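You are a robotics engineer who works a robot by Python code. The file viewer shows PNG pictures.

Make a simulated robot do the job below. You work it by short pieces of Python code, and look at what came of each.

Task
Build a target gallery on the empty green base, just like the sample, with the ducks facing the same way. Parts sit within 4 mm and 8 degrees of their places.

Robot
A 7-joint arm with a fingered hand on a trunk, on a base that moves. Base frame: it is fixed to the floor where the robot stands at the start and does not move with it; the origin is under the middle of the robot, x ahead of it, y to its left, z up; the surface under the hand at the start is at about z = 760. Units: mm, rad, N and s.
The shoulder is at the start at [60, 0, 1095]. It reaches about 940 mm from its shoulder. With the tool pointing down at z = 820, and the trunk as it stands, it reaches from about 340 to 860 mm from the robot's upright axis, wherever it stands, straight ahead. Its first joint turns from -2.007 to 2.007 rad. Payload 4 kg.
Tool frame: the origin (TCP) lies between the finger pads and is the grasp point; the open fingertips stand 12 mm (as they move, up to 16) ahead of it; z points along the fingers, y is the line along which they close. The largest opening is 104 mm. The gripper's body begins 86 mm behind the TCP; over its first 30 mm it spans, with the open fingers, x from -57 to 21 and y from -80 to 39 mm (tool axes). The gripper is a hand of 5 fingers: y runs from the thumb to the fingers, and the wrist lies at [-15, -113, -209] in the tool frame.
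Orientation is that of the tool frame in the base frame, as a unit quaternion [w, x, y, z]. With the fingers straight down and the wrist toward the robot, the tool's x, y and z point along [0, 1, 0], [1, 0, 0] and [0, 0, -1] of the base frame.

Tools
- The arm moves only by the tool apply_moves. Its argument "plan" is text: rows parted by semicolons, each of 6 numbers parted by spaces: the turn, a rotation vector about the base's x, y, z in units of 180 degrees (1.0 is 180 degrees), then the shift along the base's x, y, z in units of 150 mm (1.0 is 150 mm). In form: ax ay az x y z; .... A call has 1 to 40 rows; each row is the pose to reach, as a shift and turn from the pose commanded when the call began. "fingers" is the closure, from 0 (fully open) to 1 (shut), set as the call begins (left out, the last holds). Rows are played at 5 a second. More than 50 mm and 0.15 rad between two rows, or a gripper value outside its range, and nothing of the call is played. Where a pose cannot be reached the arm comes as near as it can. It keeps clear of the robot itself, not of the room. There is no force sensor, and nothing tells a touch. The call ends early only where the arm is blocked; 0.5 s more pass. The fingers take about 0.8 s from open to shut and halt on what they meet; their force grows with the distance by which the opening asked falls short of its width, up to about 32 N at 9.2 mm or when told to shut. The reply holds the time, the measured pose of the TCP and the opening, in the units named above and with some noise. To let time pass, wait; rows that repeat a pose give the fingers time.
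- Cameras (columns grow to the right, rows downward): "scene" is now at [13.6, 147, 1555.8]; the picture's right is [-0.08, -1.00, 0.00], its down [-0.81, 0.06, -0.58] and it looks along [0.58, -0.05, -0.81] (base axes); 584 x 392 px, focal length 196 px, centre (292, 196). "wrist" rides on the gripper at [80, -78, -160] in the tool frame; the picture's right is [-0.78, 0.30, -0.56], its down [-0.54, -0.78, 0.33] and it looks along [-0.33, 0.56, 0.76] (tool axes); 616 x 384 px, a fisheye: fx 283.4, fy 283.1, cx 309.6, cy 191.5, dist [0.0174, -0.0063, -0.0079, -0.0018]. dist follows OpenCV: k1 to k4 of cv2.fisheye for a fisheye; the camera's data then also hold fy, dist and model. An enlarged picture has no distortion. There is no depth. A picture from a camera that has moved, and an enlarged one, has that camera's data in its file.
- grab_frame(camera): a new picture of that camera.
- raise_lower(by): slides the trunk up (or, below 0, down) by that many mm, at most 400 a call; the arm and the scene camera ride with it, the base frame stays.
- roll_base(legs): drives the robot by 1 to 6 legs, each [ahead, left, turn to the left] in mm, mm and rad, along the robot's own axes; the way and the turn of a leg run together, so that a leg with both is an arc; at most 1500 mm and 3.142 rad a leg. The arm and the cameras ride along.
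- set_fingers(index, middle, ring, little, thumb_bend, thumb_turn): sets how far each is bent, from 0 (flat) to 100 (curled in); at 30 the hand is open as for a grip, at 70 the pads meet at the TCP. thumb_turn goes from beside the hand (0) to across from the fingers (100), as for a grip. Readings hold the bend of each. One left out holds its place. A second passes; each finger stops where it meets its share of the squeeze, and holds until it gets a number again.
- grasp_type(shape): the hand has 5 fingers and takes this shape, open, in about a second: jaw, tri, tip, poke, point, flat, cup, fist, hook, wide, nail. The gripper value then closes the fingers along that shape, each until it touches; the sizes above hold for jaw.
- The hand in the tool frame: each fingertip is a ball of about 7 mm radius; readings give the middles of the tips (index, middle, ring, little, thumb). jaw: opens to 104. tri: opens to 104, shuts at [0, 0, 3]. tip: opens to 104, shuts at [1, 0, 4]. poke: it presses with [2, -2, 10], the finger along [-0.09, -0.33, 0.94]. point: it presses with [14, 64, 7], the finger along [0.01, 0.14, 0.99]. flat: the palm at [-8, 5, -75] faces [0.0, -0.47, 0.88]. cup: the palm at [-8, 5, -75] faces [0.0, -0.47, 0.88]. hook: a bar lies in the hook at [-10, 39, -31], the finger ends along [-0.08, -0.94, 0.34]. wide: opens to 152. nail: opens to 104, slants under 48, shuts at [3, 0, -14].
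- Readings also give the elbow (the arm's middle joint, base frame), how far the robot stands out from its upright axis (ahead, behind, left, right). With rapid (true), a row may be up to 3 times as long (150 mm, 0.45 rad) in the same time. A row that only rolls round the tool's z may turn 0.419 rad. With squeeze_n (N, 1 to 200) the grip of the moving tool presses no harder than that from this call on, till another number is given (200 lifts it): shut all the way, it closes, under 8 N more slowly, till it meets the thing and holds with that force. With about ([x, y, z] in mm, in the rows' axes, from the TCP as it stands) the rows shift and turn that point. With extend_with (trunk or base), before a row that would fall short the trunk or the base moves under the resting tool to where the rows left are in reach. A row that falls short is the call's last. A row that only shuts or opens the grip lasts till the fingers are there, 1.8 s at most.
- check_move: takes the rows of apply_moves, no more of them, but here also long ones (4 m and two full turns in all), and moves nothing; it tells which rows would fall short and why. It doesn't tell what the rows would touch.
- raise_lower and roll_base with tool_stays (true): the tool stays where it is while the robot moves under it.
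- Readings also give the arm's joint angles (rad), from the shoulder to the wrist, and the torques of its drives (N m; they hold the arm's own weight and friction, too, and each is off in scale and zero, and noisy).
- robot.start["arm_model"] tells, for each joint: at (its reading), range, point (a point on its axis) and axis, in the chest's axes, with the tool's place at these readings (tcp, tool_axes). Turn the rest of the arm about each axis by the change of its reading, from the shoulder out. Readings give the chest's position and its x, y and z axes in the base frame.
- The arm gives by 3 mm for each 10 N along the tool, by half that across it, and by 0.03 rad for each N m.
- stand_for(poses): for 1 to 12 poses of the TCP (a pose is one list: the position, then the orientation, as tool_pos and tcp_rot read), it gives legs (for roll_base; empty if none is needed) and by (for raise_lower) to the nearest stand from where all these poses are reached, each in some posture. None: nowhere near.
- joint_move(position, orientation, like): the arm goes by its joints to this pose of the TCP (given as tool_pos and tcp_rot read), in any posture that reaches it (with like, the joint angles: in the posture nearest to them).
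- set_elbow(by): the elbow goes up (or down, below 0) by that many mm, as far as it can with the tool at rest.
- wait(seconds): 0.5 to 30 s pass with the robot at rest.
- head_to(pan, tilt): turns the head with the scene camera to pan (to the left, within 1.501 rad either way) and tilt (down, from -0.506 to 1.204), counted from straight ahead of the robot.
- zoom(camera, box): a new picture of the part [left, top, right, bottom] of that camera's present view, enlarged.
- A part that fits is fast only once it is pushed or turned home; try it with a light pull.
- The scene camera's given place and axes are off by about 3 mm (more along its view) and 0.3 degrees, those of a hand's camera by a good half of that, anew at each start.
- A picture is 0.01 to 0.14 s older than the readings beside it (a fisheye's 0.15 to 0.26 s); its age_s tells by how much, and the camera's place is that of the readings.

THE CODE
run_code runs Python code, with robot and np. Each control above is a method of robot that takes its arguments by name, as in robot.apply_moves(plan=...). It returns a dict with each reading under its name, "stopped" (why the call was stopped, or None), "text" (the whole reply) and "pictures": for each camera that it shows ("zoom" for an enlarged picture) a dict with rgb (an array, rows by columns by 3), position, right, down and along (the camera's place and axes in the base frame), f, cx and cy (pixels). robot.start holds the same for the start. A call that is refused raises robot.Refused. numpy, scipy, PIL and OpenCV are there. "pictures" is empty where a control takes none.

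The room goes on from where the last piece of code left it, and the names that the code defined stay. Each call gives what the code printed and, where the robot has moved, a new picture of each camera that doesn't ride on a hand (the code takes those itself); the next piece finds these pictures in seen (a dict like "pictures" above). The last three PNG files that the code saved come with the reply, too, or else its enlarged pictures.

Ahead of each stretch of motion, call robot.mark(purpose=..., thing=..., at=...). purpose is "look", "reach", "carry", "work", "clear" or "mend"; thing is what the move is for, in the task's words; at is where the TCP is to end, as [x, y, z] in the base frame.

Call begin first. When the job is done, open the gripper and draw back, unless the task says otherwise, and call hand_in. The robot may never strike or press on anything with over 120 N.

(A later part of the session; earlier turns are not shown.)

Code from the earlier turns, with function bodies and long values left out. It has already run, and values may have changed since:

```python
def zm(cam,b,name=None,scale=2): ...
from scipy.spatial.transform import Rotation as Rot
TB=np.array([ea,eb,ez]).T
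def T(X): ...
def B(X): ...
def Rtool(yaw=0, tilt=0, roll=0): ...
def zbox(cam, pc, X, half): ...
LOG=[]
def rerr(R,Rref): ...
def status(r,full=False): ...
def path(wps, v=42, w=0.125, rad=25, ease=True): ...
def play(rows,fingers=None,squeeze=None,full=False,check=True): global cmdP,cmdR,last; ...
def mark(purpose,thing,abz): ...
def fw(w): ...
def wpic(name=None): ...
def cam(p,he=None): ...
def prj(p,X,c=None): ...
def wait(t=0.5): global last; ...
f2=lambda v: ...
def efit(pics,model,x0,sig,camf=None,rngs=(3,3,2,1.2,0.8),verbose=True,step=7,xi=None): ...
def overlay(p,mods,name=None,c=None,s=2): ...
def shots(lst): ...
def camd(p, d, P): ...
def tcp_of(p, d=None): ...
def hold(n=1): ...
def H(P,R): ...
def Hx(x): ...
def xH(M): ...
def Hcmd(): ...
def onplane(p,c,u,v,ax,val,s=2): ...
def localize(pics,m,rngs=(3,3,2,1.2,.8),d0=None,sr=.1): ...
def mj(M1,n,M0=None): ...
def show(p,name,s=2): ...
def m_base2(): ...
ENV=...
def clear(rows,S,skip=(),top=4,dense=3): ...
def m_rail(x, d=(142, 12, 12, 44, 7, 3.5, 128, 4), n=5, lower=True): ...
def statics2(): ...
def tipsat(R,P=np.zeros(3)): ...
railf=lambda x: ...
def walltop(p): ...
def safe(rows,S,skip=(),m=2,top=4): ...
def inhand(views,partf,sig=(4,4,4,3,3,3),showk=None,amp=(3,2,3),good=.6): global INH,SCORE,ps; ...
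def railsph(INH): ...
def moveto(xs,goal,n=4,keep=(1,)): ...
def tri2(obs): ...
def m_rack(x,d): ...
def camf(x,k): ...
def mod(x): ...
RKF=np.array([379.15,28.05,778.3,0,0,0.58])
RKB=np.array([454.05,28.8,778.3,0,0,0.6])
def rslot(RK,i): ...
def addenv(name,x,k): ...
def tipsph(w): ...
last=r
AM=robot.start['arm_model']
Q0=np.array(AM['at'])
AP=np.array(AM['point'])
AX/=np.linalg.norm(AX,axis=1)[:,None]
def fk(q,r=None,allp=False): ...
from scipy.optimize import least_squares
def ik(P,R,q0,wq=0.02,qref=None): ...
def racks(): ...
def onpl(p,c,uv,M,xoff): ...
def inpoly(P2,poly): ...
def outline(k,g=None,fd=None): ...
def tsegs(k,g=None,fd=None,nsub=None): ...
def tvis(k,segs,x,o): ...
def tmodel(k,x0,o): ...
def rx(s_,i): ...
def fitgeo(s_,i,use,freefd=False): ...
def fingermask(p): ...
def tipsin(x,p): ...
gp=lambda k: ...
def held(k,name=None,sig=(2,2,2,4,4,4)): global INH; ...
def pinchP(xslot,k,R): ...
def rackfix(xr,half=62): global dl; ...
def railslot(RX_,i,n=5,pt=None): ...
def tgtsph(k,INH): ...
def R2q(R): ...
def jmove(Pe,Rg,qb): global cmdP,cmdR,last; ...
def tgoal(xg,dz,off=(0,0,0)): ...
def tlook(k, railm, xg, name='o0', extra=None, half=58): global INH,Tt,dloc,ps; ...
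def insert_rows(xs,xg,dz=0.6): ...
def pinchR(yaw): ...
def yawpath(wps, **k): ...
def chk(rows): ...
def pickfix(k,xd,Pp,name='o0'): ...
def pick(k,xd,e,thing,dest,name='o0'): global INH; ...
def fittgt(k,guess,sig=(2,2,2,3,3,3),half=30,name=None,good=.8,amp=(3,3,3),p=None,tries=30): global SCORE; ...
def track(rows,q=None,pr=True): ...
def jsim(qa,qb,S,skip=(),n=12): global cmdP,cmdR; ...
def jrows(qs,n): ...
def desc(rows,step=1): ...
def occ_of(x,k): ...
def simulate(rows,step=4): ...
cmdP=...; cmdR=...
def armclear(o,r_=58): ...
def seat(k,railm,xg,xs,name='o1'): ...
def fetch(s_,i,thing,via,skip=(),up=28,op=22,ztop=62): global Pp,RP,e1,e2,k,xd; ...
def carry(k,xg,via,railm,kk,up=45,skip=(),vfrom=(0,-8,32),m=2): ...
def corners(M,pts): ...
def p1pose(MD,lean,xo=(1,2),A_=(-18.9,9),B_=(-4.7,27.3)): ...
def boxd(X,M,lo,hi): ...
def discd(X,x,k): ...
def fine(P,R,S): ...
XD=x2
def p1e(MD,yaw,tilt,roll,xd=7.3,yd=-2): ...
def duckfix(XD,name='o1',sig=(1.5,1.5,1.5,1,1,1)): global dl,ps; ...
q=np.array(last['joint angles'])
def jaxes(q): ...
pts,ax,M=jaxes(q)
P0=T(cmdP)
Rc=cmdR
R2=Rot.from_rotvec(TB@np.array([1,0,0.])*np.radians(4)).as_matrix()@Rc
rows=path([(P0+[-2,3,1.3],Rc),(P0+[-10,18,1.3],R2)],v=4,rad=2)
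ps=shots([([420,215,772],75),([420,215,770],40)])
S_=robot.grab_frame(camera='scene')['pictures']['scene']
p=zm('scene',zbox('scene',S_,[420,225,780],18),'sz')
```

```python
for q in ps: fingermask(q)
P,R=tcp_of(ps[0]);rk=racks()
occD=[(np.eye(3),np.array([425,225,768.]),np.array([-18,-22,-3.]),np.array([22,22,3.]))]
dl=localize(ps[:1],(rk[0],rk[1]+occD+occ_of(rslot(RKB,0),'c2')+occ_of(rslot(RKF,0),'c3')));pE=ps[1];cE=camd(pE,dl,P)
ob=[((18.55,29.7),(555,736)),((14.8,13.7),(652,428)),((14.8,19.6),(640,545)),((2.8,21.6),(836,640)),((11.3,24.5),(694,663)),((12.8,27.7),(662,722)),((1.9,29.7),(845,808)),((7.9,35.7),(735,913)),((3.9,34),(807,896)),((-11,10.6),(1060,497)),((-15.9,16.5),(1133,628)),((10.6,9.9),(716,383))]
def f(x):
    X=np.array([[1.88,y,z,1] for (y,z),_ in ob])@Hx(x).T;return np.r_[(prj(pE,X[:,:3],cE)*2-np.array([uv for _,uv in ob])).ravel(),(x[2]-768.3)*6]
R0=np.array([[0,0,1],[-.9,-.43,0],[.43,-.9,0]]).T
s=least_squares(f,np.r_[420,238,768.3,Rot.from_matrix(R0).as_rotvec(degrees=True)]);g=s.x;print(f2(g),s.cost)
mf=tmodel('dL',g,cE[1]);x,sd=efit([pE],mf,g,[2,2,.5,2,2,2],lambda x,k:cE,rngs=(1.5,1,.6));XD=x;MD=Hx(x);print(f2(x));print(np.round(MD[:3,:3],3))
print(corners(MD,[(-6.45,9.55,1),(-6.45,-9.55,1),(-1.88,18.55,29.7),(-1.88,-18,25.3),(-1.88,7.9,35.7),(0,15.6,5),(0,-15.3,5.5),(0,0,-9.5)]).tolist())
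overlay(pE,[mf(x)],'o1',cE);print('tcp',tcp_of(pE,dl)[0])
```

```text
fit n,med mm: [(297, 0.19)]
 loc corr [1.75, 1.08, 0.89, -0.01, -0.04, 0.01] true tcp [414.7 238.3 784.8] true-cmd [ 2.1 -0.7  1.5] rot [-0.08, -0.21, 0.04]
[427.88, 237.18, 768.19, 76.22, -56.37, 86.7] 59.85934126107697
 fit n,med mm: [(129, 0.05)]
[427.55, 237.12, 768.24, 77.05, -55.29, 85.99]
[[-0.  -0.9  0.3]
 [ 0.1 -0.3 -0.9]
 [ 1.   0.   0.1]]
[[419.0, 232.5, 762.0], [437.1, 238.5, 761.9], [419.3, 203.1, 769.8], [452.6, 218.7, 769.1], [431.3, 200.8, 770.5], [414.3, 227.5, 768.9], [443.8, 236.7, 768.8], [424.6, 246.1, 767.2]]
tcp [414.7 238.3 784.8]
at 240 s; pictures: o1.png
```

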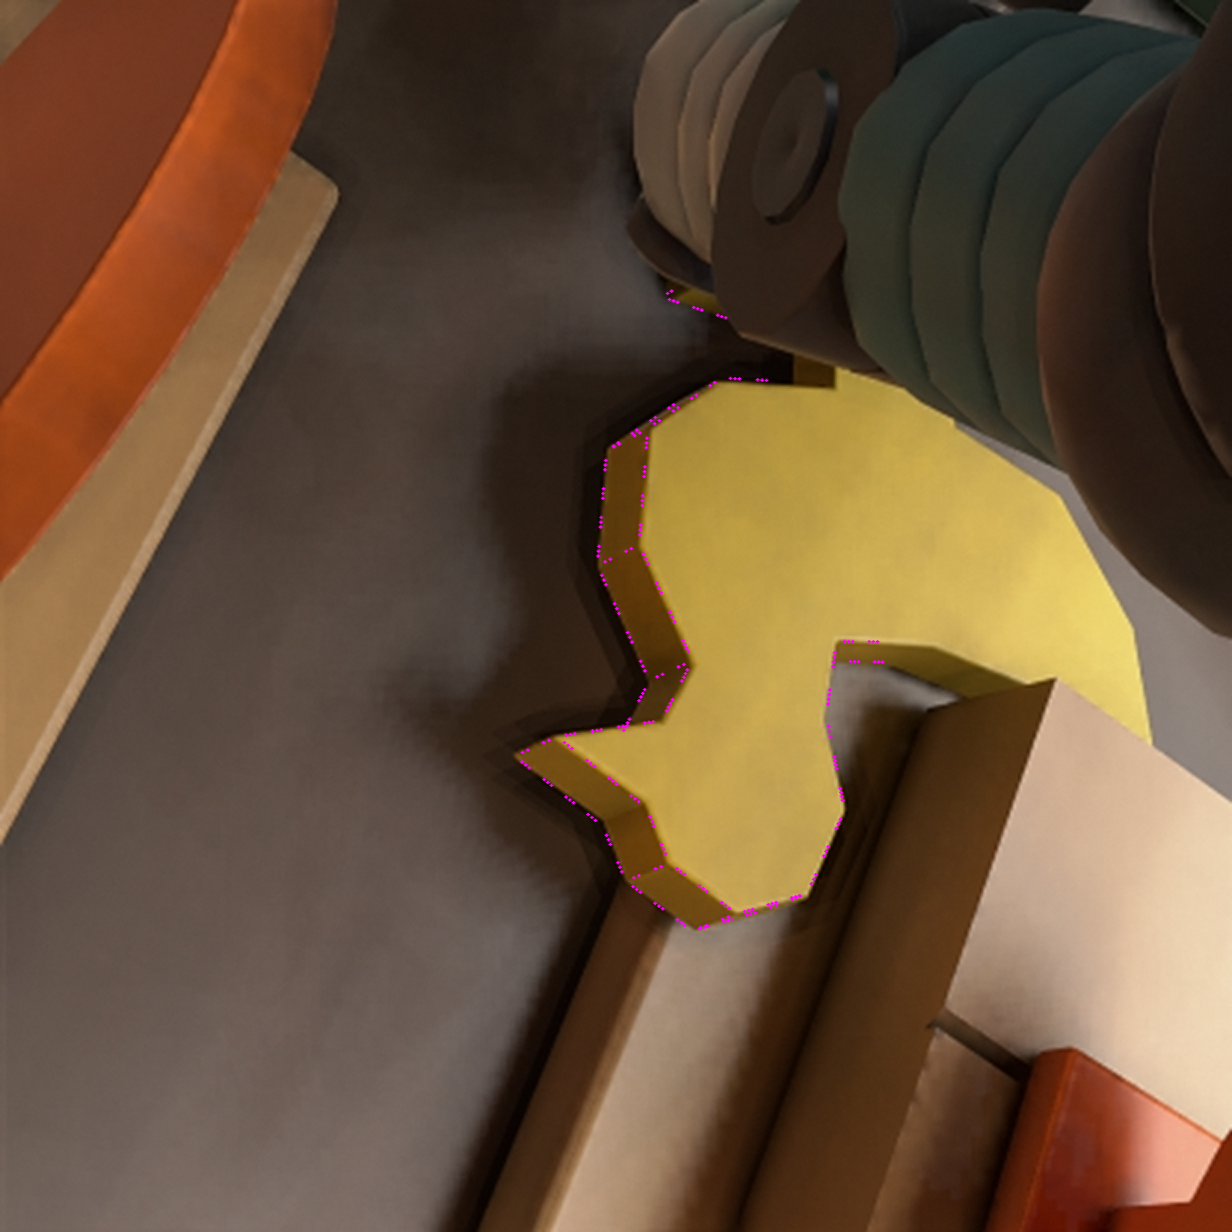

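```python
def toolind(psi,zd=4.8,xd=1.0):
    # tool pose in the duck frame: y along +y_d, fingers coming from the +x side, psi from the duck's vertical
    s,c_=np.sin(np.radians(psi)),np.cos(np.radians(psi));z=np.array([-s,0,-c_]);y=np.array([0,1.,0]);R=np.array([np.cross(y,z),y,z]).T
    return H(np.array([xd,0,zd])-R@[0.3,-1.0,3.6],R)
ENV['blue']=([521,-108,773],[547,176,785]);
def poseinfo(M,S,skip=()):
    global cmdP,cmdR
    cp,cr=cmdP,cmdR;cmdP,cmdR=B(M[:3,3]),TB@M[:3,:3];clear([(cmdP,cmdR)],S,skip,top=5,dense=1);cmdP,cmdR=cp,cr
for psi in (58,52,46):
    G=toolind(psi);Mp=MD@G;print('psi',psi,'pick',Mp[:3,3],'wrist',np.round((Mp@[-15,-113,-209,1])[:3]));print(fine(Mp[:3,3],Mp[:3,:3],tipsph(26)));poseinfo(Mp,tipsph(26),('B0','F0','rackB'))
    for nm,xs_ in (('F4',rx('F',4)),('B5',rx('B',5))):
        Mq=Hx(xs_+[0,0,3,0,0,0])@G;print(' ',nm,Mq[:3,3],'wrist',np.round((Mq@[-15,-113,-209,1])[:3]));poseinfo(Mq,tipsph(22))
        for q0 in ([0,.6,0,2.2,0,-.5,0],[0,.9,-.5,1.8,-2,-1.2,.3],[0,1,-.8,1.8,1,1.2,2]):
            q_,e=ik(Mq[:3,3],TB@Mq[:3,:3],q0);print('     ',np.round(q_,2).tolist(),round(e,2))
    for q0 in ([0,.9,-.5,1.8,-2,-1.2,.3],[0,1,-.8,1.8,1,1.2,2]):
        q_,e=ik(Mp[:3,3],TB@Mp[:3,:3],q0);print('   pick q',np.round(q_,2).tolist(),round(e,2))
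```

```text
psi 58 pick [428.5 231.2 773.2] wrist [561. 194. 968.]
{'barB': (8.7, [0, -26, -10]), 'plateB': (8.3, [0, -23, -4]), 'discB': (11.5, [0, -32, -39]), 'footB': (21.4, [0, -31, -28]), 'discF': (9.7, [6, 38, -25])}
 clearance [('rackF', (-7.7, 0.0, [1, 29, -5])), ('table', (0.7, 0.0, [0, 20, 4])), ('sideR', (25.8, 0.0, [-42, 6, -42])), ('railB', (27.4, 0.0, [-43, 12, -43])), ('B1', (33.6, 0.0, [3, 12, -95]))]
  F4 [375.5 -28.  787.8] wrist [189.  83. 886.]
 clearance [('rackF', (0.1, 0.0, [0, 18, 4])), ('table', (2.7, 0.0, [-46, 24, -44])), ('F5', (3.0, 0.0, [1, 32, -9])), ('F3', (15.6, 0.0, [0, -27, -17])), ('rackB', (46.4, 0.0, [0, 18, 4]))]
      [0.89, 1.22, 0.12, 2.26, -0.07, -1.46, 1.07] 0.0
      [-0.67, 2.05, -0.9, 2.26, -2.77, 1.09, -0.28] 0.0
      [-0.28, 1.64, -0.74, 2.26, 0.32, -1.28, 2.3] 0.0
  B5 [459.4 -80.1 787.8] wrist [ 646. -191.  886.]
 clearance [('blue', (-10.0, 0.0, [-46, 23, -58])), ('stick2', (-9.0, 0.0, [-46, 24, -44])), ('B4', (-0.1, 0.0, [1, 27, -5])), ('rackB', (0.1, 0.0, [0, 18, 4])), ('table', (1.1, 0.0, [-46, 24, -44]))]
      [0.56, 1.6, -0.18, 0.39, -2.86, -2.01, 1.28] 6.81
      [0.56, 1.6, -0.18, 0.39, -2.86, -2.01, 1.28] 6.81
      [0.02, 1.8, -1.59, 1.07, 1.16, 2.01, 3.0] 18.98
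   pick q [-0.14, 1.16, -0.33, 1.35, -2.78, -1.47, -0.77] 0.0
   pick q [-0.36, 1.27, -0.7, 1.35, 0.66, 1.59, 2.17] 0.0
psi 52 pick [428.6 230.8 773. ] wrist [567. 175. 958.]
{'barB': (6.8, [0, -29, -17]), 'plateB': (7.5, [0, -23, -4]), 'discB': (8.7, [0, -32, -39]), 'footB': (18.4, [0, -31, -28]), 'discF': (10.4, [6, 38, -25])}
 clearance [('rackF', (-7.7, 0.0, [1, 29, -5])), ('table', (0.7, 0.0, [0, 20, 4])), ('B1', (23.9, 0.0, [3, 12, -95])), ('sideR', (31.8, 0.0, [-42, 6, -42])), ('railB', (33.6, 0.0, [-43, 12, -43]))]
  F4 [375.7 -28.  788.1] wrist [201.  83. 905.]
 clearance [('rackF', (0.1, 0.0, [0, 18, 4])), ('F5', (2.3, 0.0, [1, 32, -9])), ('table', (9.3, 0.0, [-46, 24, -44])), ('F3', (14.8, 0.0, [0, -27, -17])), ('rackB', (46.4, 0.0, [0, 18, 4]))]
      [0.83, 1.14, 0.1, 2.28, 0.02, -1.34, 1.03] 0.0
      [-0.47, 1.77, -0.85, 2.28, -2.86, 1.12, -0.64] 0.6
      [-0.19, 1.48, -0.72, 2.28, 0.2, -1.21, 2.12] 0.0
  B5 [459.2 -80.2 788.1] wrist [ 634. -191.  905.]
 clearance [('blue', (-9.0, 0.0, [-46, 24, -44])), ('stick2', (-3.1, 0.0, [-46, 24, -44])), ('B4', (-0.4, 0.0, [1, 27, -5])), ('rackB', (0.1, 0.0, [0, 18, 4])), ('table', (7.9, 0.0, [-46, 24, -44]))]
      [0.58, 1.6, -0.15, 0.36, -2.86, -2.01, 1.24] 5.41
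      [0.58, 1.6, -0.15, 0.36, -2.86, -2.01, 1.24] 5.41
      [0.04, 1.77, -1.57, 1.1, 1.23, 2.01, 3.0] 17.91
   pick q [-0.09, 1.19, -0.3, 1.31, -2.76, -1.53, -0.84] 0.0
   pick q [-0.3, 1.29, -0.67, 1.31, 0.67, 1.65, 2.1] 0.0
psi 46 pick [428.7 230.5 772.8] wrist [573. 157. 947.]
{'barB': (4.7, [0, -29, -17]), 'plateB': (6.8, [0, -23, -4]), 'discB': (6.6, [0, -32, -39]), 'footB': (15.3, [0, -31, -28]), 'discF': (11.0, [6, 38, -25])}
 clearance [('rackF', (-7.7, 0.0, [1, 29, -5])), ('table', (0.8, 0.0, [0, 20, 4])), ('B1', (14.2, 0.0, [3, 12, -95])), ('sideR', (36.4, 0.0, [0, -20, 3])), ('sideRt', (38.3, 0.0, [0, -20, 3]))]
  F4 [375.9 -28.  788.4] wrist [214.  83. 923.]
 clearance [('rackF', (0.1, 0.0, [0, 18, 4])), ('F5', (1.7, 0.0, [1, 32, -9])), ('F3', (14.0, 0.0, [0, -27, -17])), ('table', (16.0, 0.0, [-46, 24, -44])), ('rackB', (46.5, 0.0, [0, 18, 4]))]
      [0.76, 1.06, 0.08, 2.29, 0.12, -1.2, 0.99] 0.0
      [0.16, 1.15, -0.37, 2.29, -2.86, 1.13, -1.66] 1.38
      [-0.14, 1.35, -0.69, 2.29, 0.12, -1.09, 1.95] 0.0
  B5 [459.  -80.2 788.4] wrist [ 621. -191.  923.]
 clearance [('blue', (-8.1, 0.0, [-46, 24, -44])), ('B4', (-1.1, 0.0, [1, 32, -9])), ('rackB', (0.1, 0.0, [0, 18, 4])), ('stick2', (3.9, 0.0, [-46, 24, -44])), ('B6', (10.0, 0.0, [0, -27, -17]))]
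      [0.6, 1.61, -0.12, 0.33, -2.86, -2.01, 1.2] 4.03
      [0.6, 1.61, -0.12, 0.33, -2.86, -2.01, 1.2] 4.03
      [0.06, 1.75, -1.56, 1.12, 1.3, 2.01, 3.0] 16.78
   pick q [-0.03, 1.22, -0.28, 1.26, -2.75, -1.6, -0.91] 0.0
   pick q [-0.24, 1.32, -0.63, 1.26, 0.68, 1.71, 2.05] 0.0
at 240 s; pictures: none, as the robot has not moved
```

```python
def fine(P,R,S):
    X=S[:,:3]@R.T+P;o={}
    d_=dict(barB=boxd(X,Hx(RKB),[-12,-189.8,-11],[12,189.8,0]),plateB=boxd(X,Hx(RKB),[-21.8,-194.5,-16],[21.8,194.5,-11.5]),discB=discd(X,rslot(RKB,0),'c2'),discF=discd(X,rslot(RKF,0),'c3'),barF=boxd(X,Hx(RKF),[-12,-189.8,-11],[12,189.8,0]),plateF=boxd(X,Hx(RKF),[-21.8,-194.5,-16],[21.8,194.5,-11.5]))
    for n_,d in d_.items():
        j=(d-S[:,3]).argmin();o[n_]=(round(float(d[j]-S[j,3]),1),S[j,:3].round().astype(int).tolist())
    return o
G=toolind(53);Mp=MD@G;print(fine(Mp[:3,3],Mp[:3,:3],tipsph(26)))
def ytr(R):
    # yaw, tilt, roll of a table-axes tool rotation
    R0=TB.T@Rtool(0,0,0);e=Rot.from_matrix(R0.T@R).as_euler('ZXY',degrees=True);return np.array([-e[0],e[1],e[2]])
Mq=Hx(rx('F',4)+[0,0,3,0,0,0])@G
print(ytr(Mp[:3,:3]),ytr(Mq[:3,:3]),ytr(TB.T@cmdR),rerr(Rtool(*ytr(Mp[:3,:3])),TB@Mp[:3,:3]))
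def epath(wps):
    out=[];prev=wps[0]
    for w_ in wps[1:]:
        e0,e1=np.array(prev[1],float),np.array(w_[1],float);n=max(1,int(np.ceil(np.abs(e1-e0).max()/45)))
        for j in range(1,n+1):
            t=j/n;out.append((np.array(prev[0])*(1-t)+np.array(w_[0])*t,Rtool(*(e0*(1-t)+e1*t))))
        prev=w_
    return out
P0=T(cmdP);E0=ytr(TB.T@cmdR);Ep=ytr(Mp[:3,:3]);Eq=ytr(Mq[:3,:3]);Pp=Mp[:3,3];Pq=Mq[:3,3]
PL={}
for nm,dy in (('CCW',360),('CW',0)):
    E1=Ep+[dy,0,0]
    wps=[(P0+[0,-12,25],cmdR)]+epath([(P0+[0,-12,25],E0),([420,200,870],E0*.9+E1*.1),([425,205,870],E1*[1,1,.8]),(Pp+[0,0,22],E1)])
    rows=path(wps,v=40,w=.145,rad=25);print(nm);PL[nm]=rows
    if len(rows)<=40: chk(rows)
    o=simulate(rows);armclear(o);clear(rows,tipsph(26),top=4)
    cp,cr=cmdP,cmdR;cmdP,cmdR=rows[-1]
    wps=epath([(Pp+[0,0,22],E1),([425,205,870],E1*[1,1,.8]),([390,20,860],Eq*[1,1,.7]),(Pq+[0,0,25],Eq)])
    rows2=path(wps,v=40,w=.145,rad=25);o2=np.array(track(rows2,q=o[-1],pr=False));print('   then',len(rows2),'min',np.round(o2.min(0),2).tolist(),'max',np.round(o2.max(0),2).tolist(),'end',np.round(o2[-1],2).tolist());armclear(o2);clear(rows2,tipsph(20),top=4);cmdP,cmdR=cp,cr
```

```text
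{'barB': (7.1, [0, -29, -17]), 'plateB': (8.4, [0, -23, -4]), 'discB': (9.1, [0, -32, -39]), 'discF': (10.3, [6, 38, -25]), 'barF': (1.1, [1, 34, -9]), 'plateF': (1.7, [0, 25, 0])}
[-161.7   -0.3  -30.5] [-89.4  -0.   53. ] [97.  -5.  -0.5] [-0. -0. -0.]
CCW
18 rows: every row is in reach
   min [-0.12, 0.85, -0.54, 1.34, -2.86, -1.59, -0.81] max [-0.07, 1.13, -0.28, 1.78, -1.98, -1.25, 0.31] end [-0.08, 1.13, -0.28, 1.34, -2.8, -1.54, -0.81]
   arm clearance (55, 'wall') joint margin [1.84, 1.16, 2.03, 0.87, -0.0, 0.41, 2.19]
 clearance [('railB', (-3.9, 0.0, [3, 36, -17])), ('pinR1', (6.1, 0.0, [6, 38, -25])), ('sideR', (6.2, 0.0, [-9, 32, -30])), ('rackF', (6.8, 0.0, [0, -20, 3]))]
   then 42 min [-0.17, 0.74, -0.71, 1.36, -2.86, -1.59, -0.81] max [0.14, 1.19, -0.3, 2.42, 0.19, -0.72, 1.72] end [0.12, 1.19, -0.5, 2.33, 0.11, -1.27, 1.72]
   arm clearance (65, 'wall') joint margin [1.79, 1.05, 1.86, 0.24, 0.0, 0.42, 1.28]
 clearance [('F5', (3.1, 41.7, [1, 31, -9])), ('F0', (10.7, 0.0, [6, 36, -25])), ('B0', (11.4, 0.0, [0, -28, -28])), ('rackF', (13.7, 0.0, [0, 17, 4]))]
CW
37 rows: every row is in reach
   min [-1.13, 0.56, -1.15, 1.34, -1.98, -1.25, 0.31] max [-0.06, 1.4, -0.48, 2.36, 0.89, 1.83, 1.96] end [-0.46, 1.4, -0.99, 1.34, 0.89, 1.81, 1.96]
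   arm clearance (31, 'wall') joint margin [0.82, 0.87, 1.41, 0.29, 0.89, 0.17, 1.04]
 clearance [('railB', (-3.9, 0.0, [3, 36, -17])), ('pinR1', (6.1, 0.0, [6, 38, -25])), ('sideR', (6.2, 0.0, [-9, 32, -30])), ('rackF', (6.8, 0.0, [0, -20, 3]))]
   then 18 min [-0.92, 0.72, -1.29, 1.36, 0.1, -1.29, 1.04] max [0.27, 1.37, -0.38, 2.41, 0.93, 1.82, 1.96] end [0.27, 1.13, -0.38, 2.33, 0.1, -1.29, 1.57]
   arm clearance (42, 'wall') joint margin [1.04, 1.04, 1.27, 0.25, 1.93, 0.18, 1.05]
 clearance [('F5', (3.1, 17.7, [1, 31, -9])), ('F0', (10.7, 0.0, [6, 36, -25])), ('B0', (11.4, 0.0, [0, -28, -28])), ('rackF', (13.5, 0.0, [0, 17, 4]))]
at 245 s; pictures: scene
```

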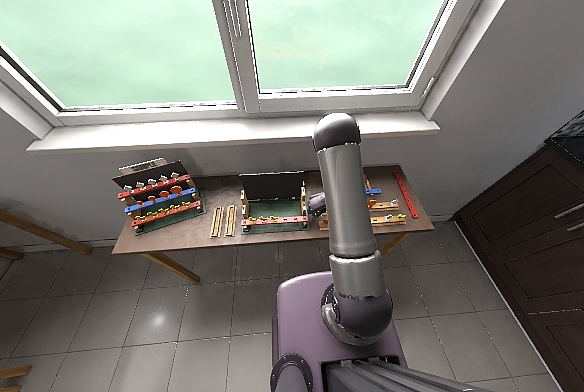

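```python
G=toolind(50);Mp=MD@G;Pp=Mp[:3,3];Ep=ytr(Mp[:3,:3]);print(Ep)
mark('mend','fallen duck, pinch its foot',Pp)
wps=[(P0+[0,-8,22],cmdR)]+epath([(P0+[0,-8,22],E0),([418,195,868],E0*.9+Ep*.1),([422,200,872],Ep*[1,1,.8]),(Pp+[0,2,24],Ep)])
rows=path(wps,v=40,w=.145,rad=25);print(len(rows))
safe(rows[:5],tipsph(0),top=3,skip=('rackB',),m=1)
cp,cr=cmdP,cmdR;cmdP,cmdR=rows[4];safe(rows[5:],tipsph(26),top=8);cmdP,cmdR=cp,cr
assert armclear(simulate(rows))>25;assert chk(rows)
play(rows[:5]);r=play(rows[5:],fingers=fw(25));r=wait();status(r,True)
x,Pt,Rt=duckfix(XD,sig=(2,2,1,2,2,2));print(Pt-Pp)
```

```text
[-161.7   -0.3  -33.5]
37
 clearance [('sideR', (5.7, 0.0, [-9, 32, -30])), ('railB', (6.3, 0.0, [6, 28, -25])), ('rackF', (7.9, 0.0, [0, -7, 3]))]
 clearance [('F0', (8.2, 30.3, [1, 34, -9])), ('rackF', (10.6, 31.7, [0, 20, 4])), ('B0', (13.3, 31.7, [0, -31, -28])), ('rackB', (15.9, 31.7, [0, -20, 3])), ('wall', (16.9, 18.0, [86, -88, -174])), ('table', (24.7, 31.7, [0, 20, 4])), ('sideR', (33.1, 31.7, [-42, 6, -42])), ('sideRt', (36.4, 31.7, [0, -20, 3]))]
   min [-1.13, 0.56, -1.16, 1.32, -1.98, -1.25, 0.31] max [-0.05, 1.41, -0.47, 2.37, 0.91, 1.86, 1.93] end [-0.44, 1.41, -0.99, 1.32, 0.91, 1.85, 1.93]
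   arm clearance (31, 'wall') joint margin [0.82, 0.88, 1.4, 0.28, 0.89, 0.14, 1.07]
37 rows: every row is in reach
t 248.7 pos [418.8 192.6 866.5] off [ 0.8 -2.8 -0.9] rot off [-0.16, -0.07, -0.23] w 0.0 stopped None
t 256.2 pos [428.8 231.2 798.3] off [ 0.1 -1.5  1.4] rot off [-0.2, 0.23, 0.14] w 23.2 stopped None
t 256.7 pos [428.7 231.1 798.4] off [ 0.1 -1.7  1.5] rot off [-0.18, 0.09, 0.01] w 23.2 stopped None
 tips [[-0.1, 20.0, 4.4], [-8.7, -4.1, -47.7], [-25.1, -6.9, -55.2], [-35.3, -8.8, -62.1], [0.4, -19.9, 3.0]] bend [60.0, 93.0, 95.0, 96.0, 62.0, 100.0] 
 q [-0.394, 1.342, -0.874, 1.321, 0.806, 1.785, 1.983] tq [0.02, -20.84, -5.71, -1.98, -0.39, 0.92, 0.07] elbow [ 345.9  358.8 1173.1]
 fit n,med mm: [(408, 0.18)]
 loc corr [0.09, 2.03, 0.41, 0.1, 0.13, 0.09] true tcp [428.6 233.8 799.4] true-cmd [-0.1  1.   2.4] rot [-0.08, 0.3, 0.35]
 fit n,med mm: [(93, 0.22)]
[428.31, 239.19, 769.18, 76.31, -55.4, 88.06] [0.76, 2.07, 0.94, -0.74, -0.11, 2.07]
 tips in duck (fit) [[26.6, 21.0, 6.0], [26.2, -18.8, 7.5]] (old pose) [[27.3, 20.3, 4.2], [27.9, -19.6, 5.2]] tcp [428.6 233.8 799.4]
[-0.1  3.  26.4]
at 257 s; pictures: scene, o1.png
```

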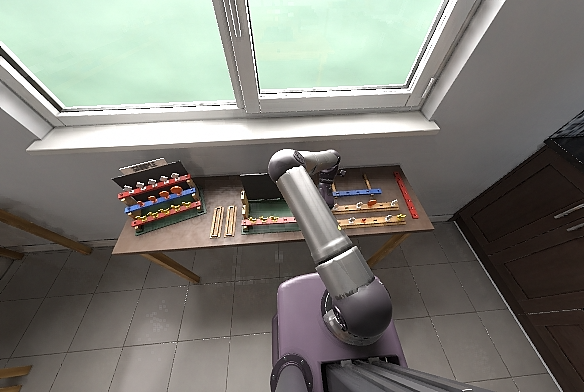

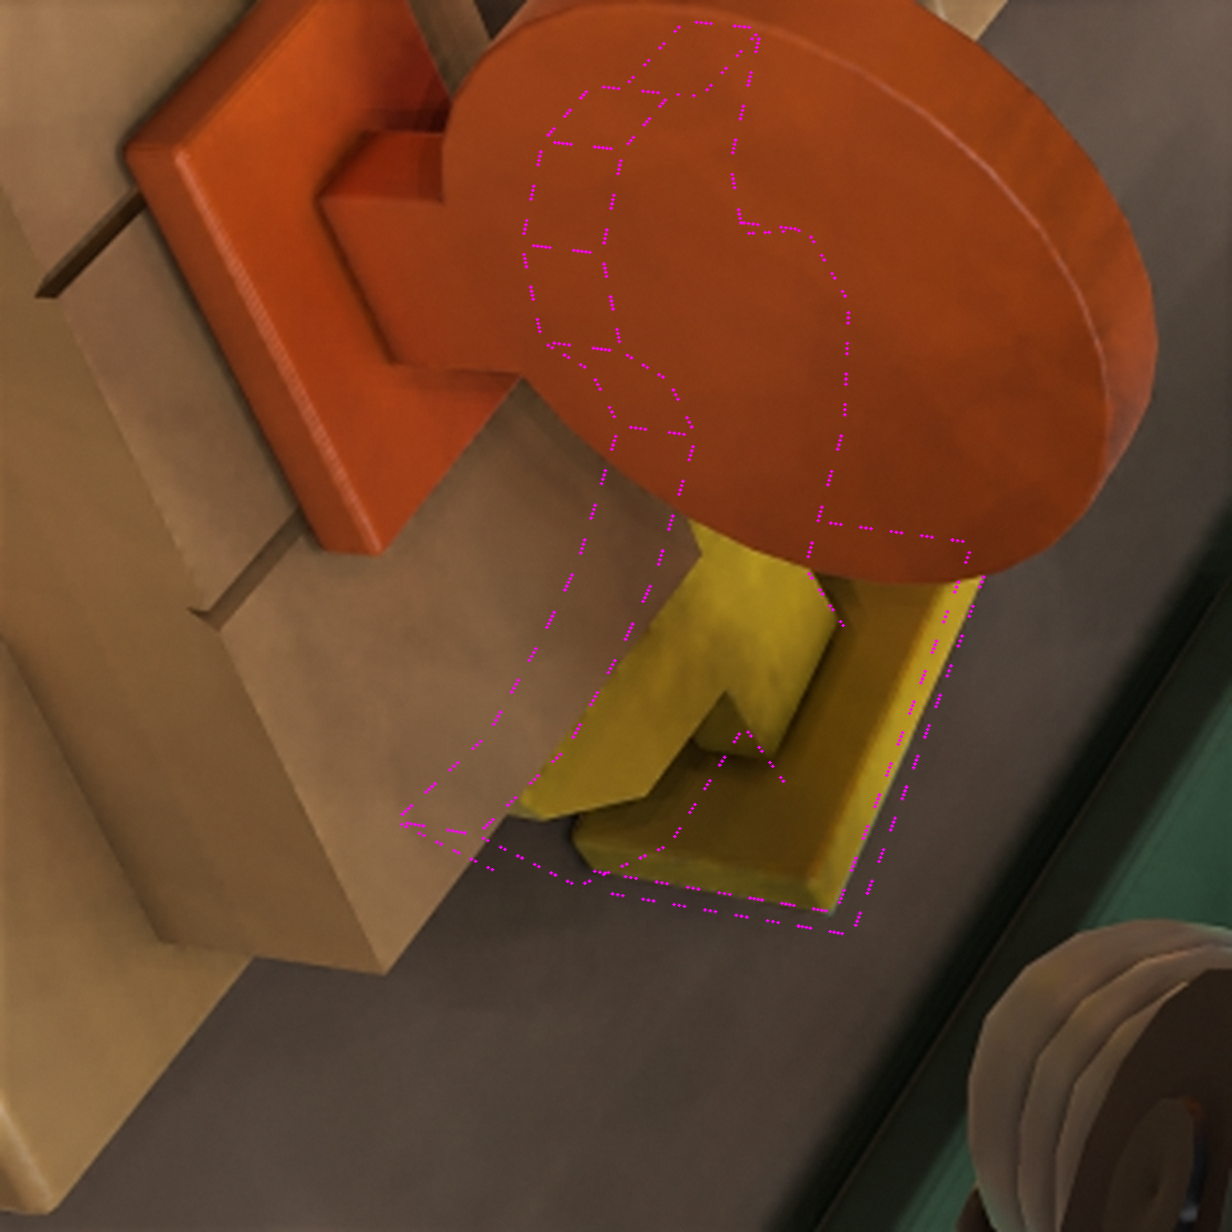

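```python
import inspect
names=['Rtool','ytr','mark','fw','path','epath','play','go','hold','mj','moveto','cmd_for','wait','status','meas','safe','fetch','pickfix','pick','carry','tgoal','tlook','insert_rows','seat','held','duckfix','fine','toolind','rx','rslot','railslot','racks','shots','zm','zbox','wpic','show','overlay','chk']
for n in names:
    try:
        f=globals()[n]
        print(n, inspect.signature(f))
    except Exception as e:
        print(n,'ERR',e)
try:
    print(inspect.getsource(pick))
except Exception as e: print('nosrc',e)
status()
```

```text
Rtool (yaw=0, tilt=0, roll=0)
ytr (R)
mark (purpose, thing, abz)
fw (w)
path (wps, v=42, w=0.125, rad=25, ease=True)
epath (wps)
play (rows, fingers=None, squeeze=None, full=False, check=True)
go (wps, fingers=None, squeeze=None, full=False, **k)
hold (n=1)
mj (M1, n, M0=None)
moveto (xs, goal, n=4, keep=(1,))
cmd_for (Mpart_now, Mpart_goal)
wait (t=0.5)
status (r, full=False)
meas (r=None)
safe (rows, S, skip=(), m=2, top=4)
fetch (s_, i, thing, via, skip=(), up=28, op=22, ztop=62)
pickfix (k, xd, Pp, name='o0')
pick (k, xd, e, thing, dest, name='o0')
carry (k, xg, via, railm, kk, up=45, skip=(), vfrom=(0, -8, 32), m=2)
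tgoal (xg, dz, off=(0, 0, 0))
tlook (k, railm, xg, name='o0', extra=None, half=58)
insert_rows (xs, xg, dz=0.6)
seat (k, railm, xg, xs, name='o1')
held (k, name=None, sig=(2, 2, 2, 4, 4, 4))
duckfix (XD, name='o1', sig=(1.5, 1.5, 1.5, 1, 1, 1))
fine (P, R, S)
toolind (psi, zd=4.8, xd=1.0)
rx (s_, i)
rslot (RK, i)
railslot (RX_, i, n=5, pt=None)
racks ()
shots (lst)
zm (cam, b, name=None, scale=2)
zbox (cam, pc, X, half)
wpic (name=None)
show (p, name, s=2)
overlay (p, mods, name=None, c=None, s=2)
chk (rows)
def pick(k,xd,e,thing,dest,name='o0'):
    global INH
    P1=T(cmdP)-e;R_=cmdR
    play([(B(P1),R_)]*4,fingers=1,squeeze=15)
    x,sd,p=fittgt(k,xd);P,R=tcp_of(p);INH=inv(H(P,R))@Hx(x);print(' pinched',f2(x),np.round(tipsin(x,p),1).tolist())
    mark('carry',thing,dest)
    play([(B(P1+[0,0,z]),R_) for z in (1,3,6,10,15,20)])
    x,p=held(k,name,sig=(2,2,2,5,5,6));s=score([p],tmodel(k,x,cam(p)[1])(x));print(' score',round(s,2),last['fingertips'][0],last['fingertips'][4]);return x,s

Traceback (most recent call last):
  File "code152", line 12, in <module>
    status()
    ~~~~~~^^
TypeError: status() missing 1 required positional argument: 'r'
at 257 s; pictures: none, as the robot has not moved
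```

```python
print(XD,Pp,T(cmdP),ytr(TB.T@cmdR))
sc=robot.grab_frame(camera='scene')['pictures']['scene']
p=zm('scene',zbox('scene',sc,XD[:3]+[0,-15,0],30))
overlay(p,[tmodel('dL',XD,cam(p)[1])(XD),racks()],'o0')
ps=shots([((Hx(XD)@[0,0,14,1])[:3],40)])
P,R=tcp_of(ps[0]);print(dl)
overlay(ps[0],[tmodel('dL',XD,cam(ps[0])[1])(XD)],'o1',camd(ps[0],dl,P))
W=wpic('o2')
```

```text
[427.6 237.1 768.2  77.  -55.3  86. ] [428.6 230.7 772.9] [428.6 232.7 796.9] [-161.7   -0.3  -33.5]
[0.1 2.  0.4 0.1 0.1 0.1]
at 257 s; pictures: o0.png, o1.png, o2.png
```

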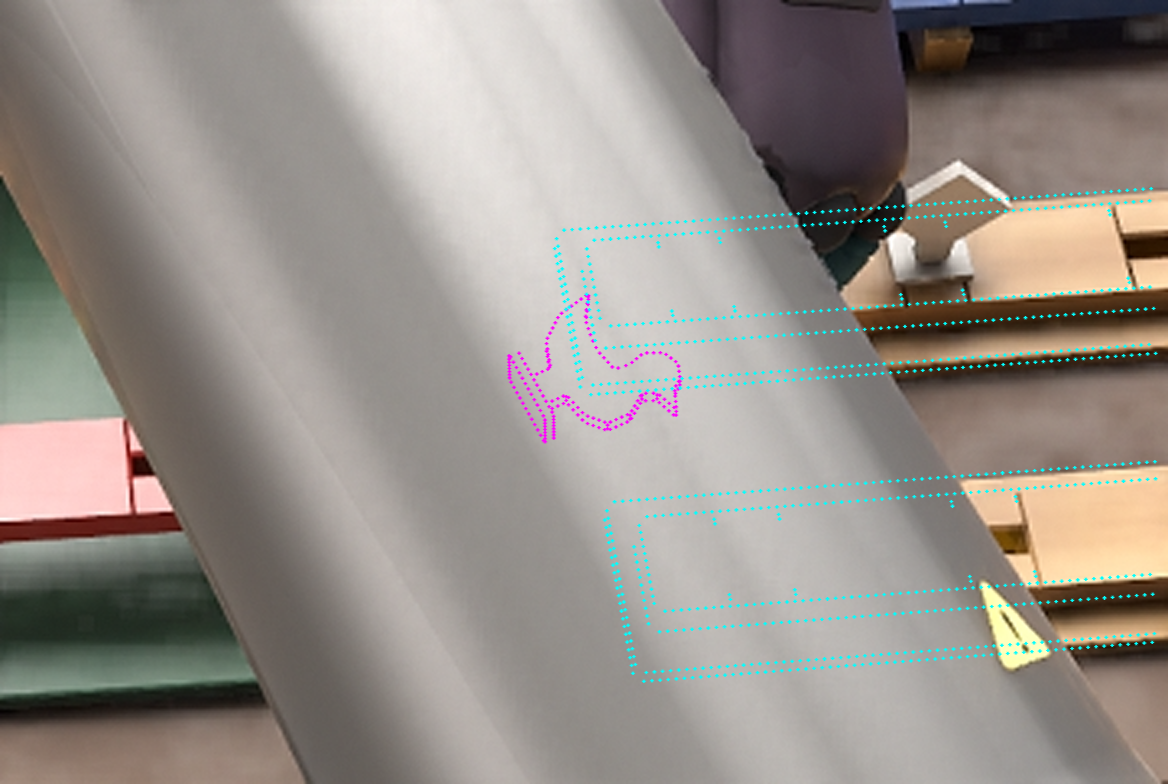

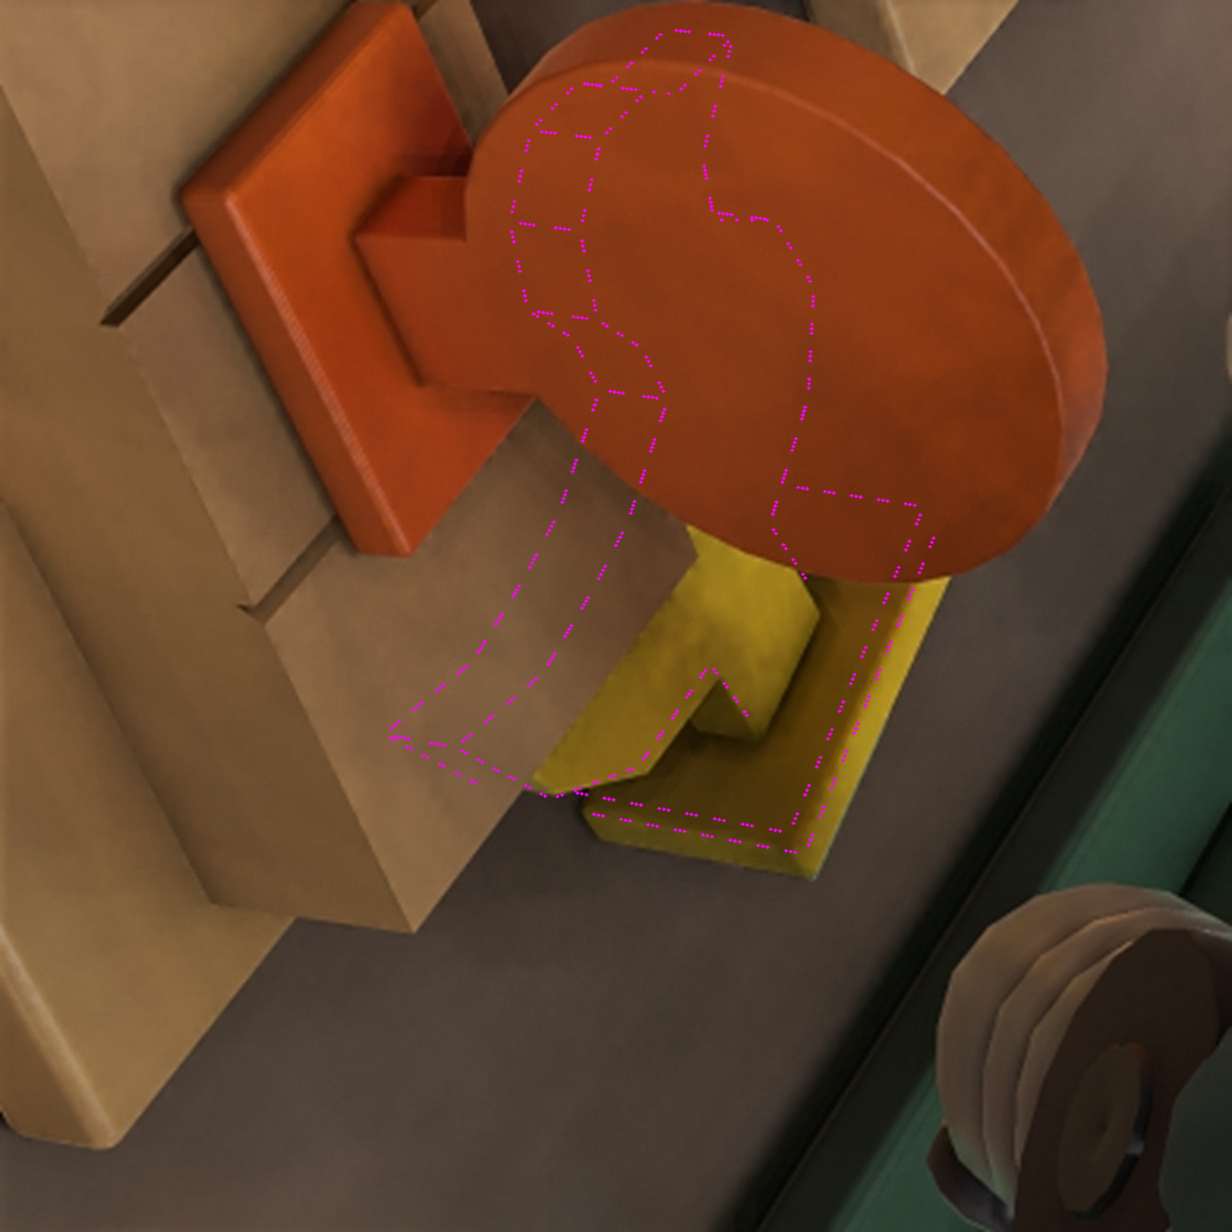

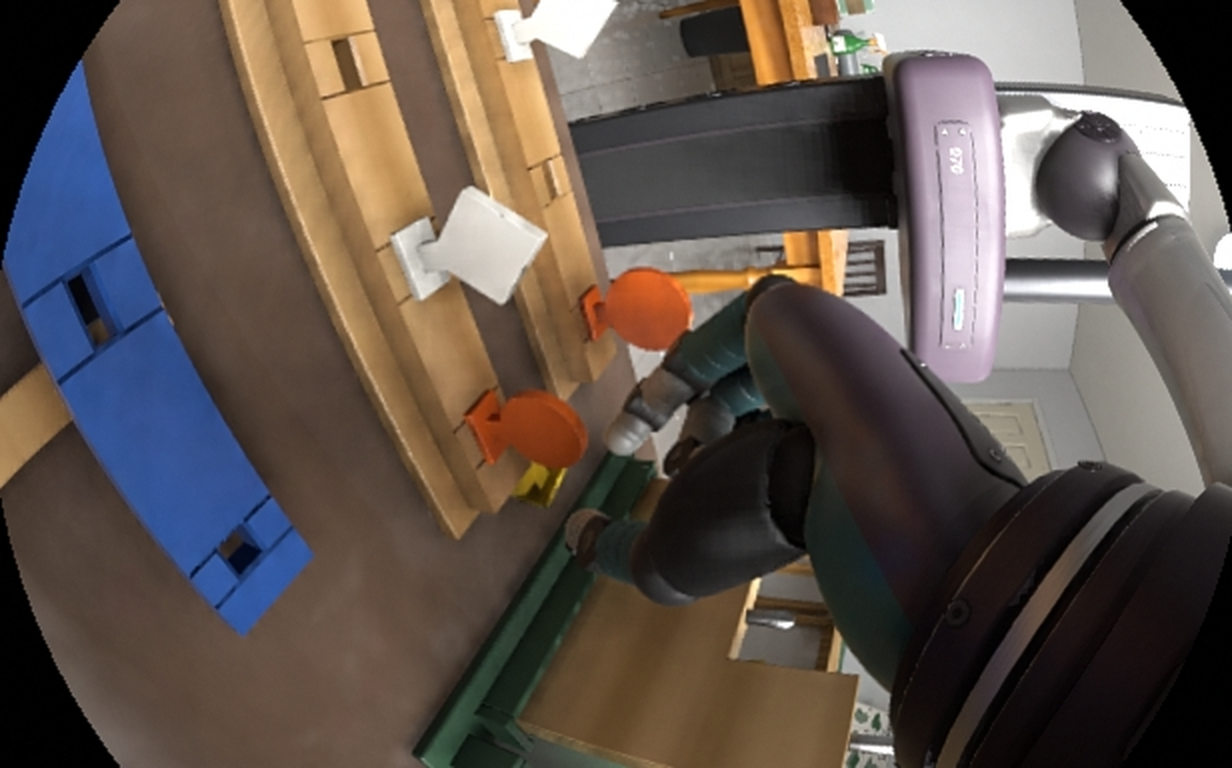

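```python
MD=Hx(XD);p=ps[0]
Pt,Rt=rackfix(np.r_[425,200,772,0,0,0],half=75)
ps=[p];P,R=tcp_of(p);c=camd(p,dl,P)
for nm,q in dict(a=[6.45,-9.55,0],b=[6.45,9.55,0],c=[-6.45,-9.55,0],d=[-6.45,9.55,0]).items():
    X=(MD@np.r_[q,1])[:3];print(nm,X,prj(p,X[None],c)*2)
for uv,q in (((815,878),[6.45,-9.55,0]),((600,840),[-6.45,-9.55,0])):
    X=(MD@np.r_[q,1])[:3];print(onplane(p,c,*uv,2,X[2])-X)
print(G, xH(MD@G),Pp)
S=tipsph(24)
Mt=MD@G
for dz in (24,16,8,0): print(dz,fine(Mt[:3,3]+[0,0,dz],Mt[:3,:3],S))
ft=np.array(last['fingertips'])[[0,4]]@Rt.T+Pt
print('tips now',ft, 'in duck after drop',((ft-(Pt-Mt[:3,3]))-MD[:3,3])@MD[:3,:3], last['grip_width'])
```

```text
fit n,med mm: [(472, 0.06)]
 loc corr [1.2, 1.47, 1.01, -0.05, -0.05, -0.11] true tcp [429.7 233.2 800. ] true-cmd [1.  0.5 3. ] rot [-0.23, 0.13, 0.15]
a [436.4 240.8 774.6] [[812.1 849.2]]
b [418.3 234.8 774.7] [[944.9 522.4]]
c [436.8 239.4 761.8] [[590.2 807.3]]
d [418.7 233.4 761.9] [[730.9 489.6]]
[0.6 1.4 0. ]
[0.3 2.  0. ]
[[-0.6  0.  -0.8  4. ]
 [ 0.   1.   0.   1. ]
 [ 0.8  0.  -0.6  6.9]
 [ 0.   0.   0.   1. ]] [ 428.6  230.7  772.9 -126.5   91.5   38.4] [428.6 230.7 772.9]
24 {'barB': (18.4, [0, -19, 3]), 'plateB': (24.4, [0, -19, 3]), 'discB': (16.1, [0, -30, -28]), 'discF': (11.0, [6, 37, -25]), 'barF': (18.4, [1, 28, -5]), 'plateF': (22.3, [0, 19, 4])}
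16 {'barB': (14.2, [0, -22, -4]), 'plateB': (17.7, [0, -19, 3]), 'discB': (12.6, [0, -30, -28]), 'discF': (11.0, [6, 37, -25]), 'barF': (12.1, [1, 28, -5]), 'plateF': (15.2, [0, 19, 4])}
8 {'barB': (10.0, [0, -25, -10]), 'plateB': (12.0, [0, -19, 3]), 'discB': (9.6, [0, -32, -39]), 'discF': (11.0, [6, 37, -25]), 'barF': (5.9, [1, 33, -9]), 'plateF': (8.8, [0, 24, 0])}
0 {'barB': (5.8, [0, -28, -17]), 'plateB': (7.8, [0, -22, -4]), 'discB': (7.4, [0, -32, -39]), 'discF': (11.0, [6, 37, -25]), 'barF': (2.1, [1, 33, -9]), 'plateF': (2.4, [0, 24, 0])}
tips now [[409.9 229.2 796.5]
 [448.1 240.8 797.1]] in duck after drop [[  0.7  21.    4. ]
 [  1.3 -18.9   5.2]] 23.2
at 257 s; pictures: 934_zoom.png
```

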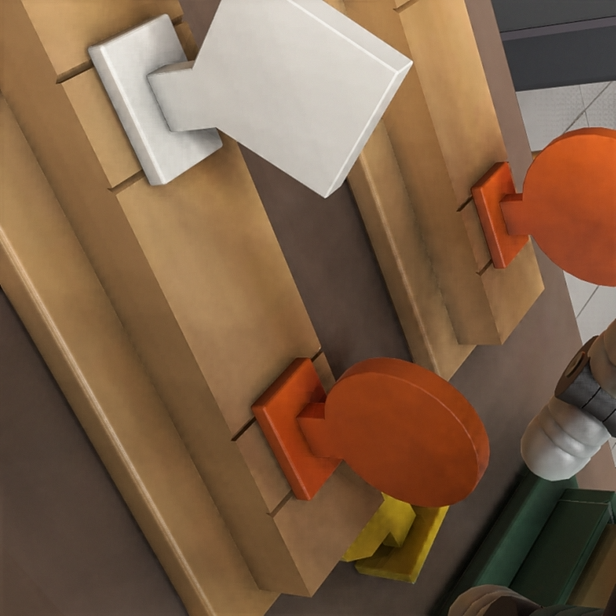

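```python
XD=XD+np.array([.45,1.5,0,0,0,0]);MD=Hx(XD)
P0=T(cmdP);Pg=P0+[-0.6,-1.2,-25.8]
mark('mend','fallen duck',Pg)
M1=Hcmd().copy();M1[:3,3]=Pg
r=play(mj(M1,6));r=wait();status(r,True)
ps=shots([((Hx(XD)@[0,0,8,1])[:3],45)]);p=ps[0]
Pt,Rt=rackfix(np.r_[425,190,775,0,0,0],half=85)
P,R=tcp_of(p);overlay(p,[tmodel('dL',XD,cam(p)[1])(XD)],'o1',camd(p,dl,P))
ft=np.array(last['fingertips'])[[0,4]]@Rt.T+Pt;print(ft,(ft-MD[:3,3])@MD[:3,:3])
```

```text
t 258.1 pos [428.6 232.2 772.3] off [0.6 0.7 1.2] rot off [-0.18, 0.09, 0.01] w 23.2 stopped None
t 258.6 pos [428.6 232.3 771.8] off [0.6 0.8 0.7] rot off [-0.18, 0.09, 0.01] w 27.3 stopped None
 tips [[-0.1, 20.0, 4.4], [-8.7, -4.1, -47.7], [-25.1, -6.9, -55.2], [-35.3, -8.8, -62.1], [0.0, -20.8, 2.1]] bend [60.0, 93.0, 95.0, 96.0, 59.0, 100.0] 
 q [-0.375, 1.391, -0.846, 1.293, 0.827, 1.751, 1.991] tq [-0.04, -20.05, -5.53, -2.26, -0.4, 0.93, 0.1] elbow [ 350.   352.4 1156.2]
 fit n,med mm: [(444, 0.21)]
 loc corr [-2.66, -1.01, -0.74, 0.04, 0.3, 0.04] true tcp [426.8 229.6 771.5] true-cmd [-1.3 -1.9  0.3] rot [-0.16, 0.52, 0.2]
[[407.  225.6 768.2]
 [446.1 237.3 769.4]] [[ -0.9  24.1   5.7]
 [  0.5 -16.8   7. ]]
at 259 s; pictures: scene, o1.png
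```

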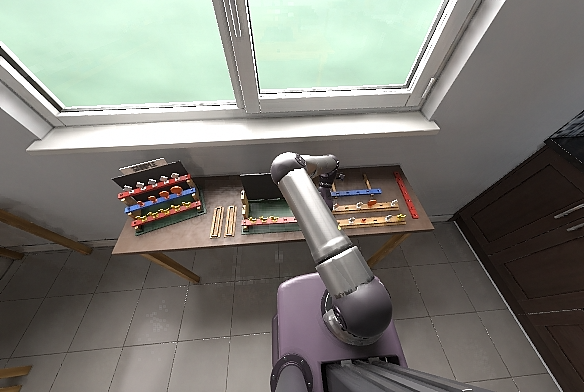

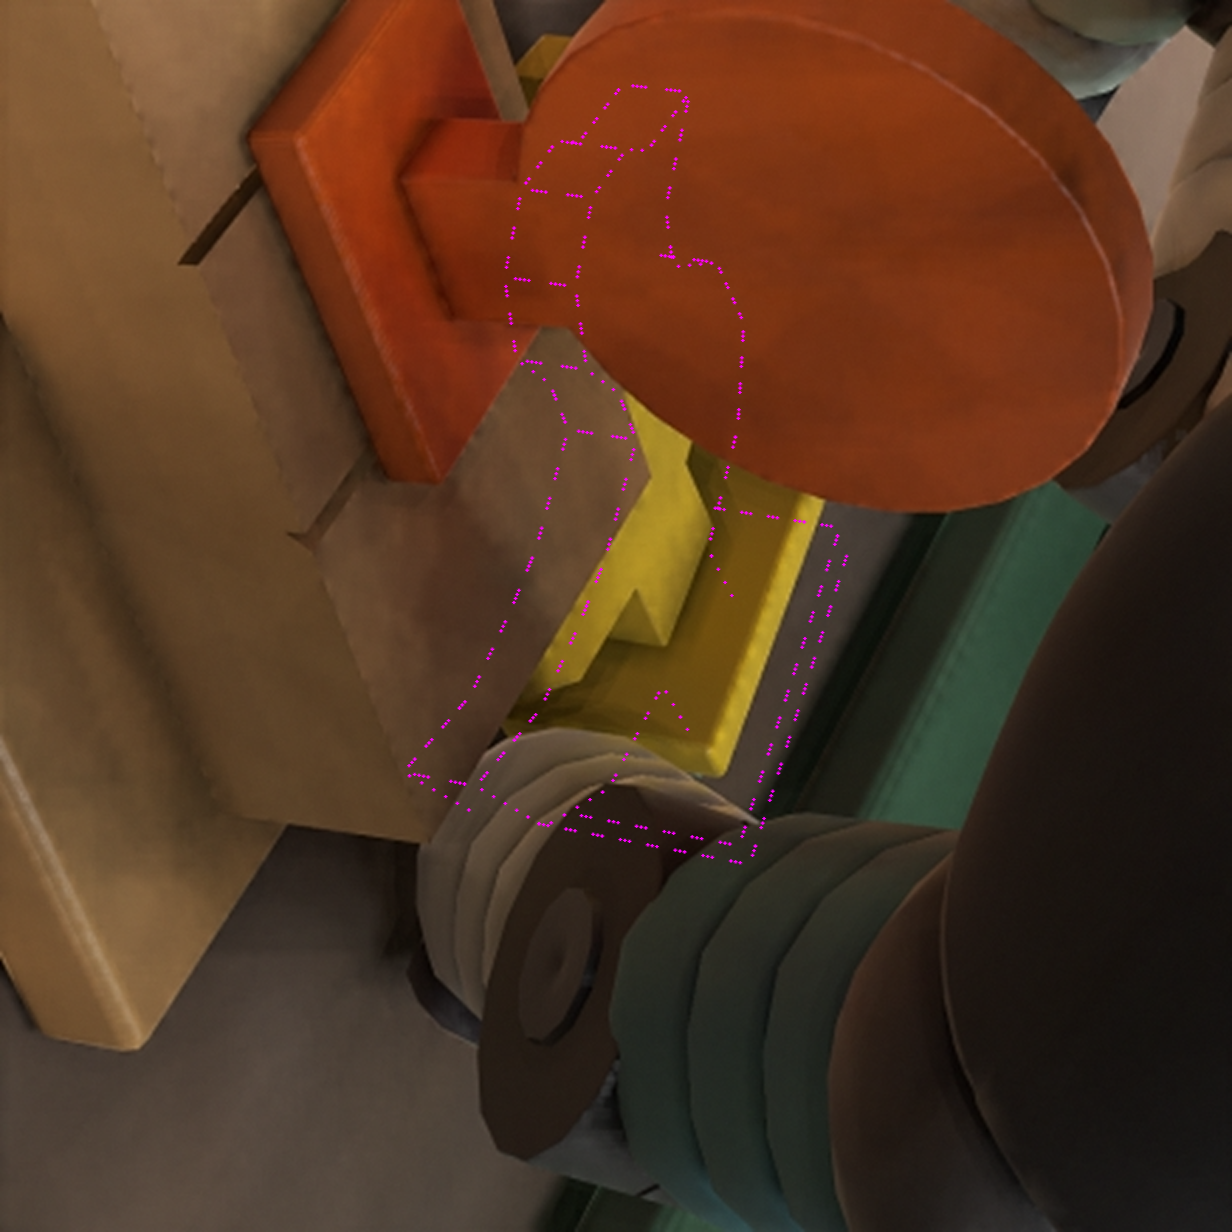

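```python
p_d=p
ps=shots([([435,170,778],75)]);fingermask(ps[0])
rk=racks();occ=occ_of(rslot(RKB,0),'c2')+occ_of(rslot(RKF,0),'c3')+occ_of(rslot(RKB,1),'w')
best=None
for d0 in ([1,1.5,1,0,0,0],[0,2,.4,0,0,0],[1,1,2,0,0,0]):
    d=localize(ps,(rk[0],rk[1]+occ),rngs=(1.5,1.2,.8,.6),d0=np.array(d0,float))
dl=d;P,R=tcp_of(ps[0]);overlay(ps[0],[(rk[0],rk[1]+occ)],'o0',camd(ps[0],dl,P))
Pt,Rt=tcp_of(ps[0],dl)
P,R=tcp_of(p_d);overlay(p_d,[tmodel('dL',XD,cam(p_d)[1])(XD)],'o1',camd(p_d,dl,P))
ft=np.array(last['fingertips'])[[0,4]]@Rt.T+Pt;print(ft,(ft-MD[:3,3])@MD[:3,:3])
```

```text
fit n,med mm: [(280, 0.1)]
 loc corr [-0.0, 2.02, 1.19, 0.04, 0.15, 0.02] true tcp [429.4 232.6 773.4] true-cmd [1.4 1.1 2.2] rot [-0.16, 0.37, 0.18]
 fit n,med mm: [(280, 0.1)]
 loc corr [-0.0, 2.02, 1.19, 0.04, 0.15, 0.02] true tcp [429.4 232.6 773.4] true-cmd [1.4 1.1 2.2] rot [-0.16, 0.37, 0.18]
 fit n,med mm: [(280, 0.1)]
 loc corr [-0.01, 2.02, 1.19, 0.04, 0.15, 0.02] true tcp [429.4 232.6 773.4] true-cmd [1.4 1.1 2.2] rot [-0.16, 0.37, 0.18]
[[409.6 228.7 770. ]
 [448.8 240.3 771.4]] [[  1.2  20.6   3.8]
 [  2.7 -20.2   5.2]]
at 259 s; pictures: o0.png, o1.png
```

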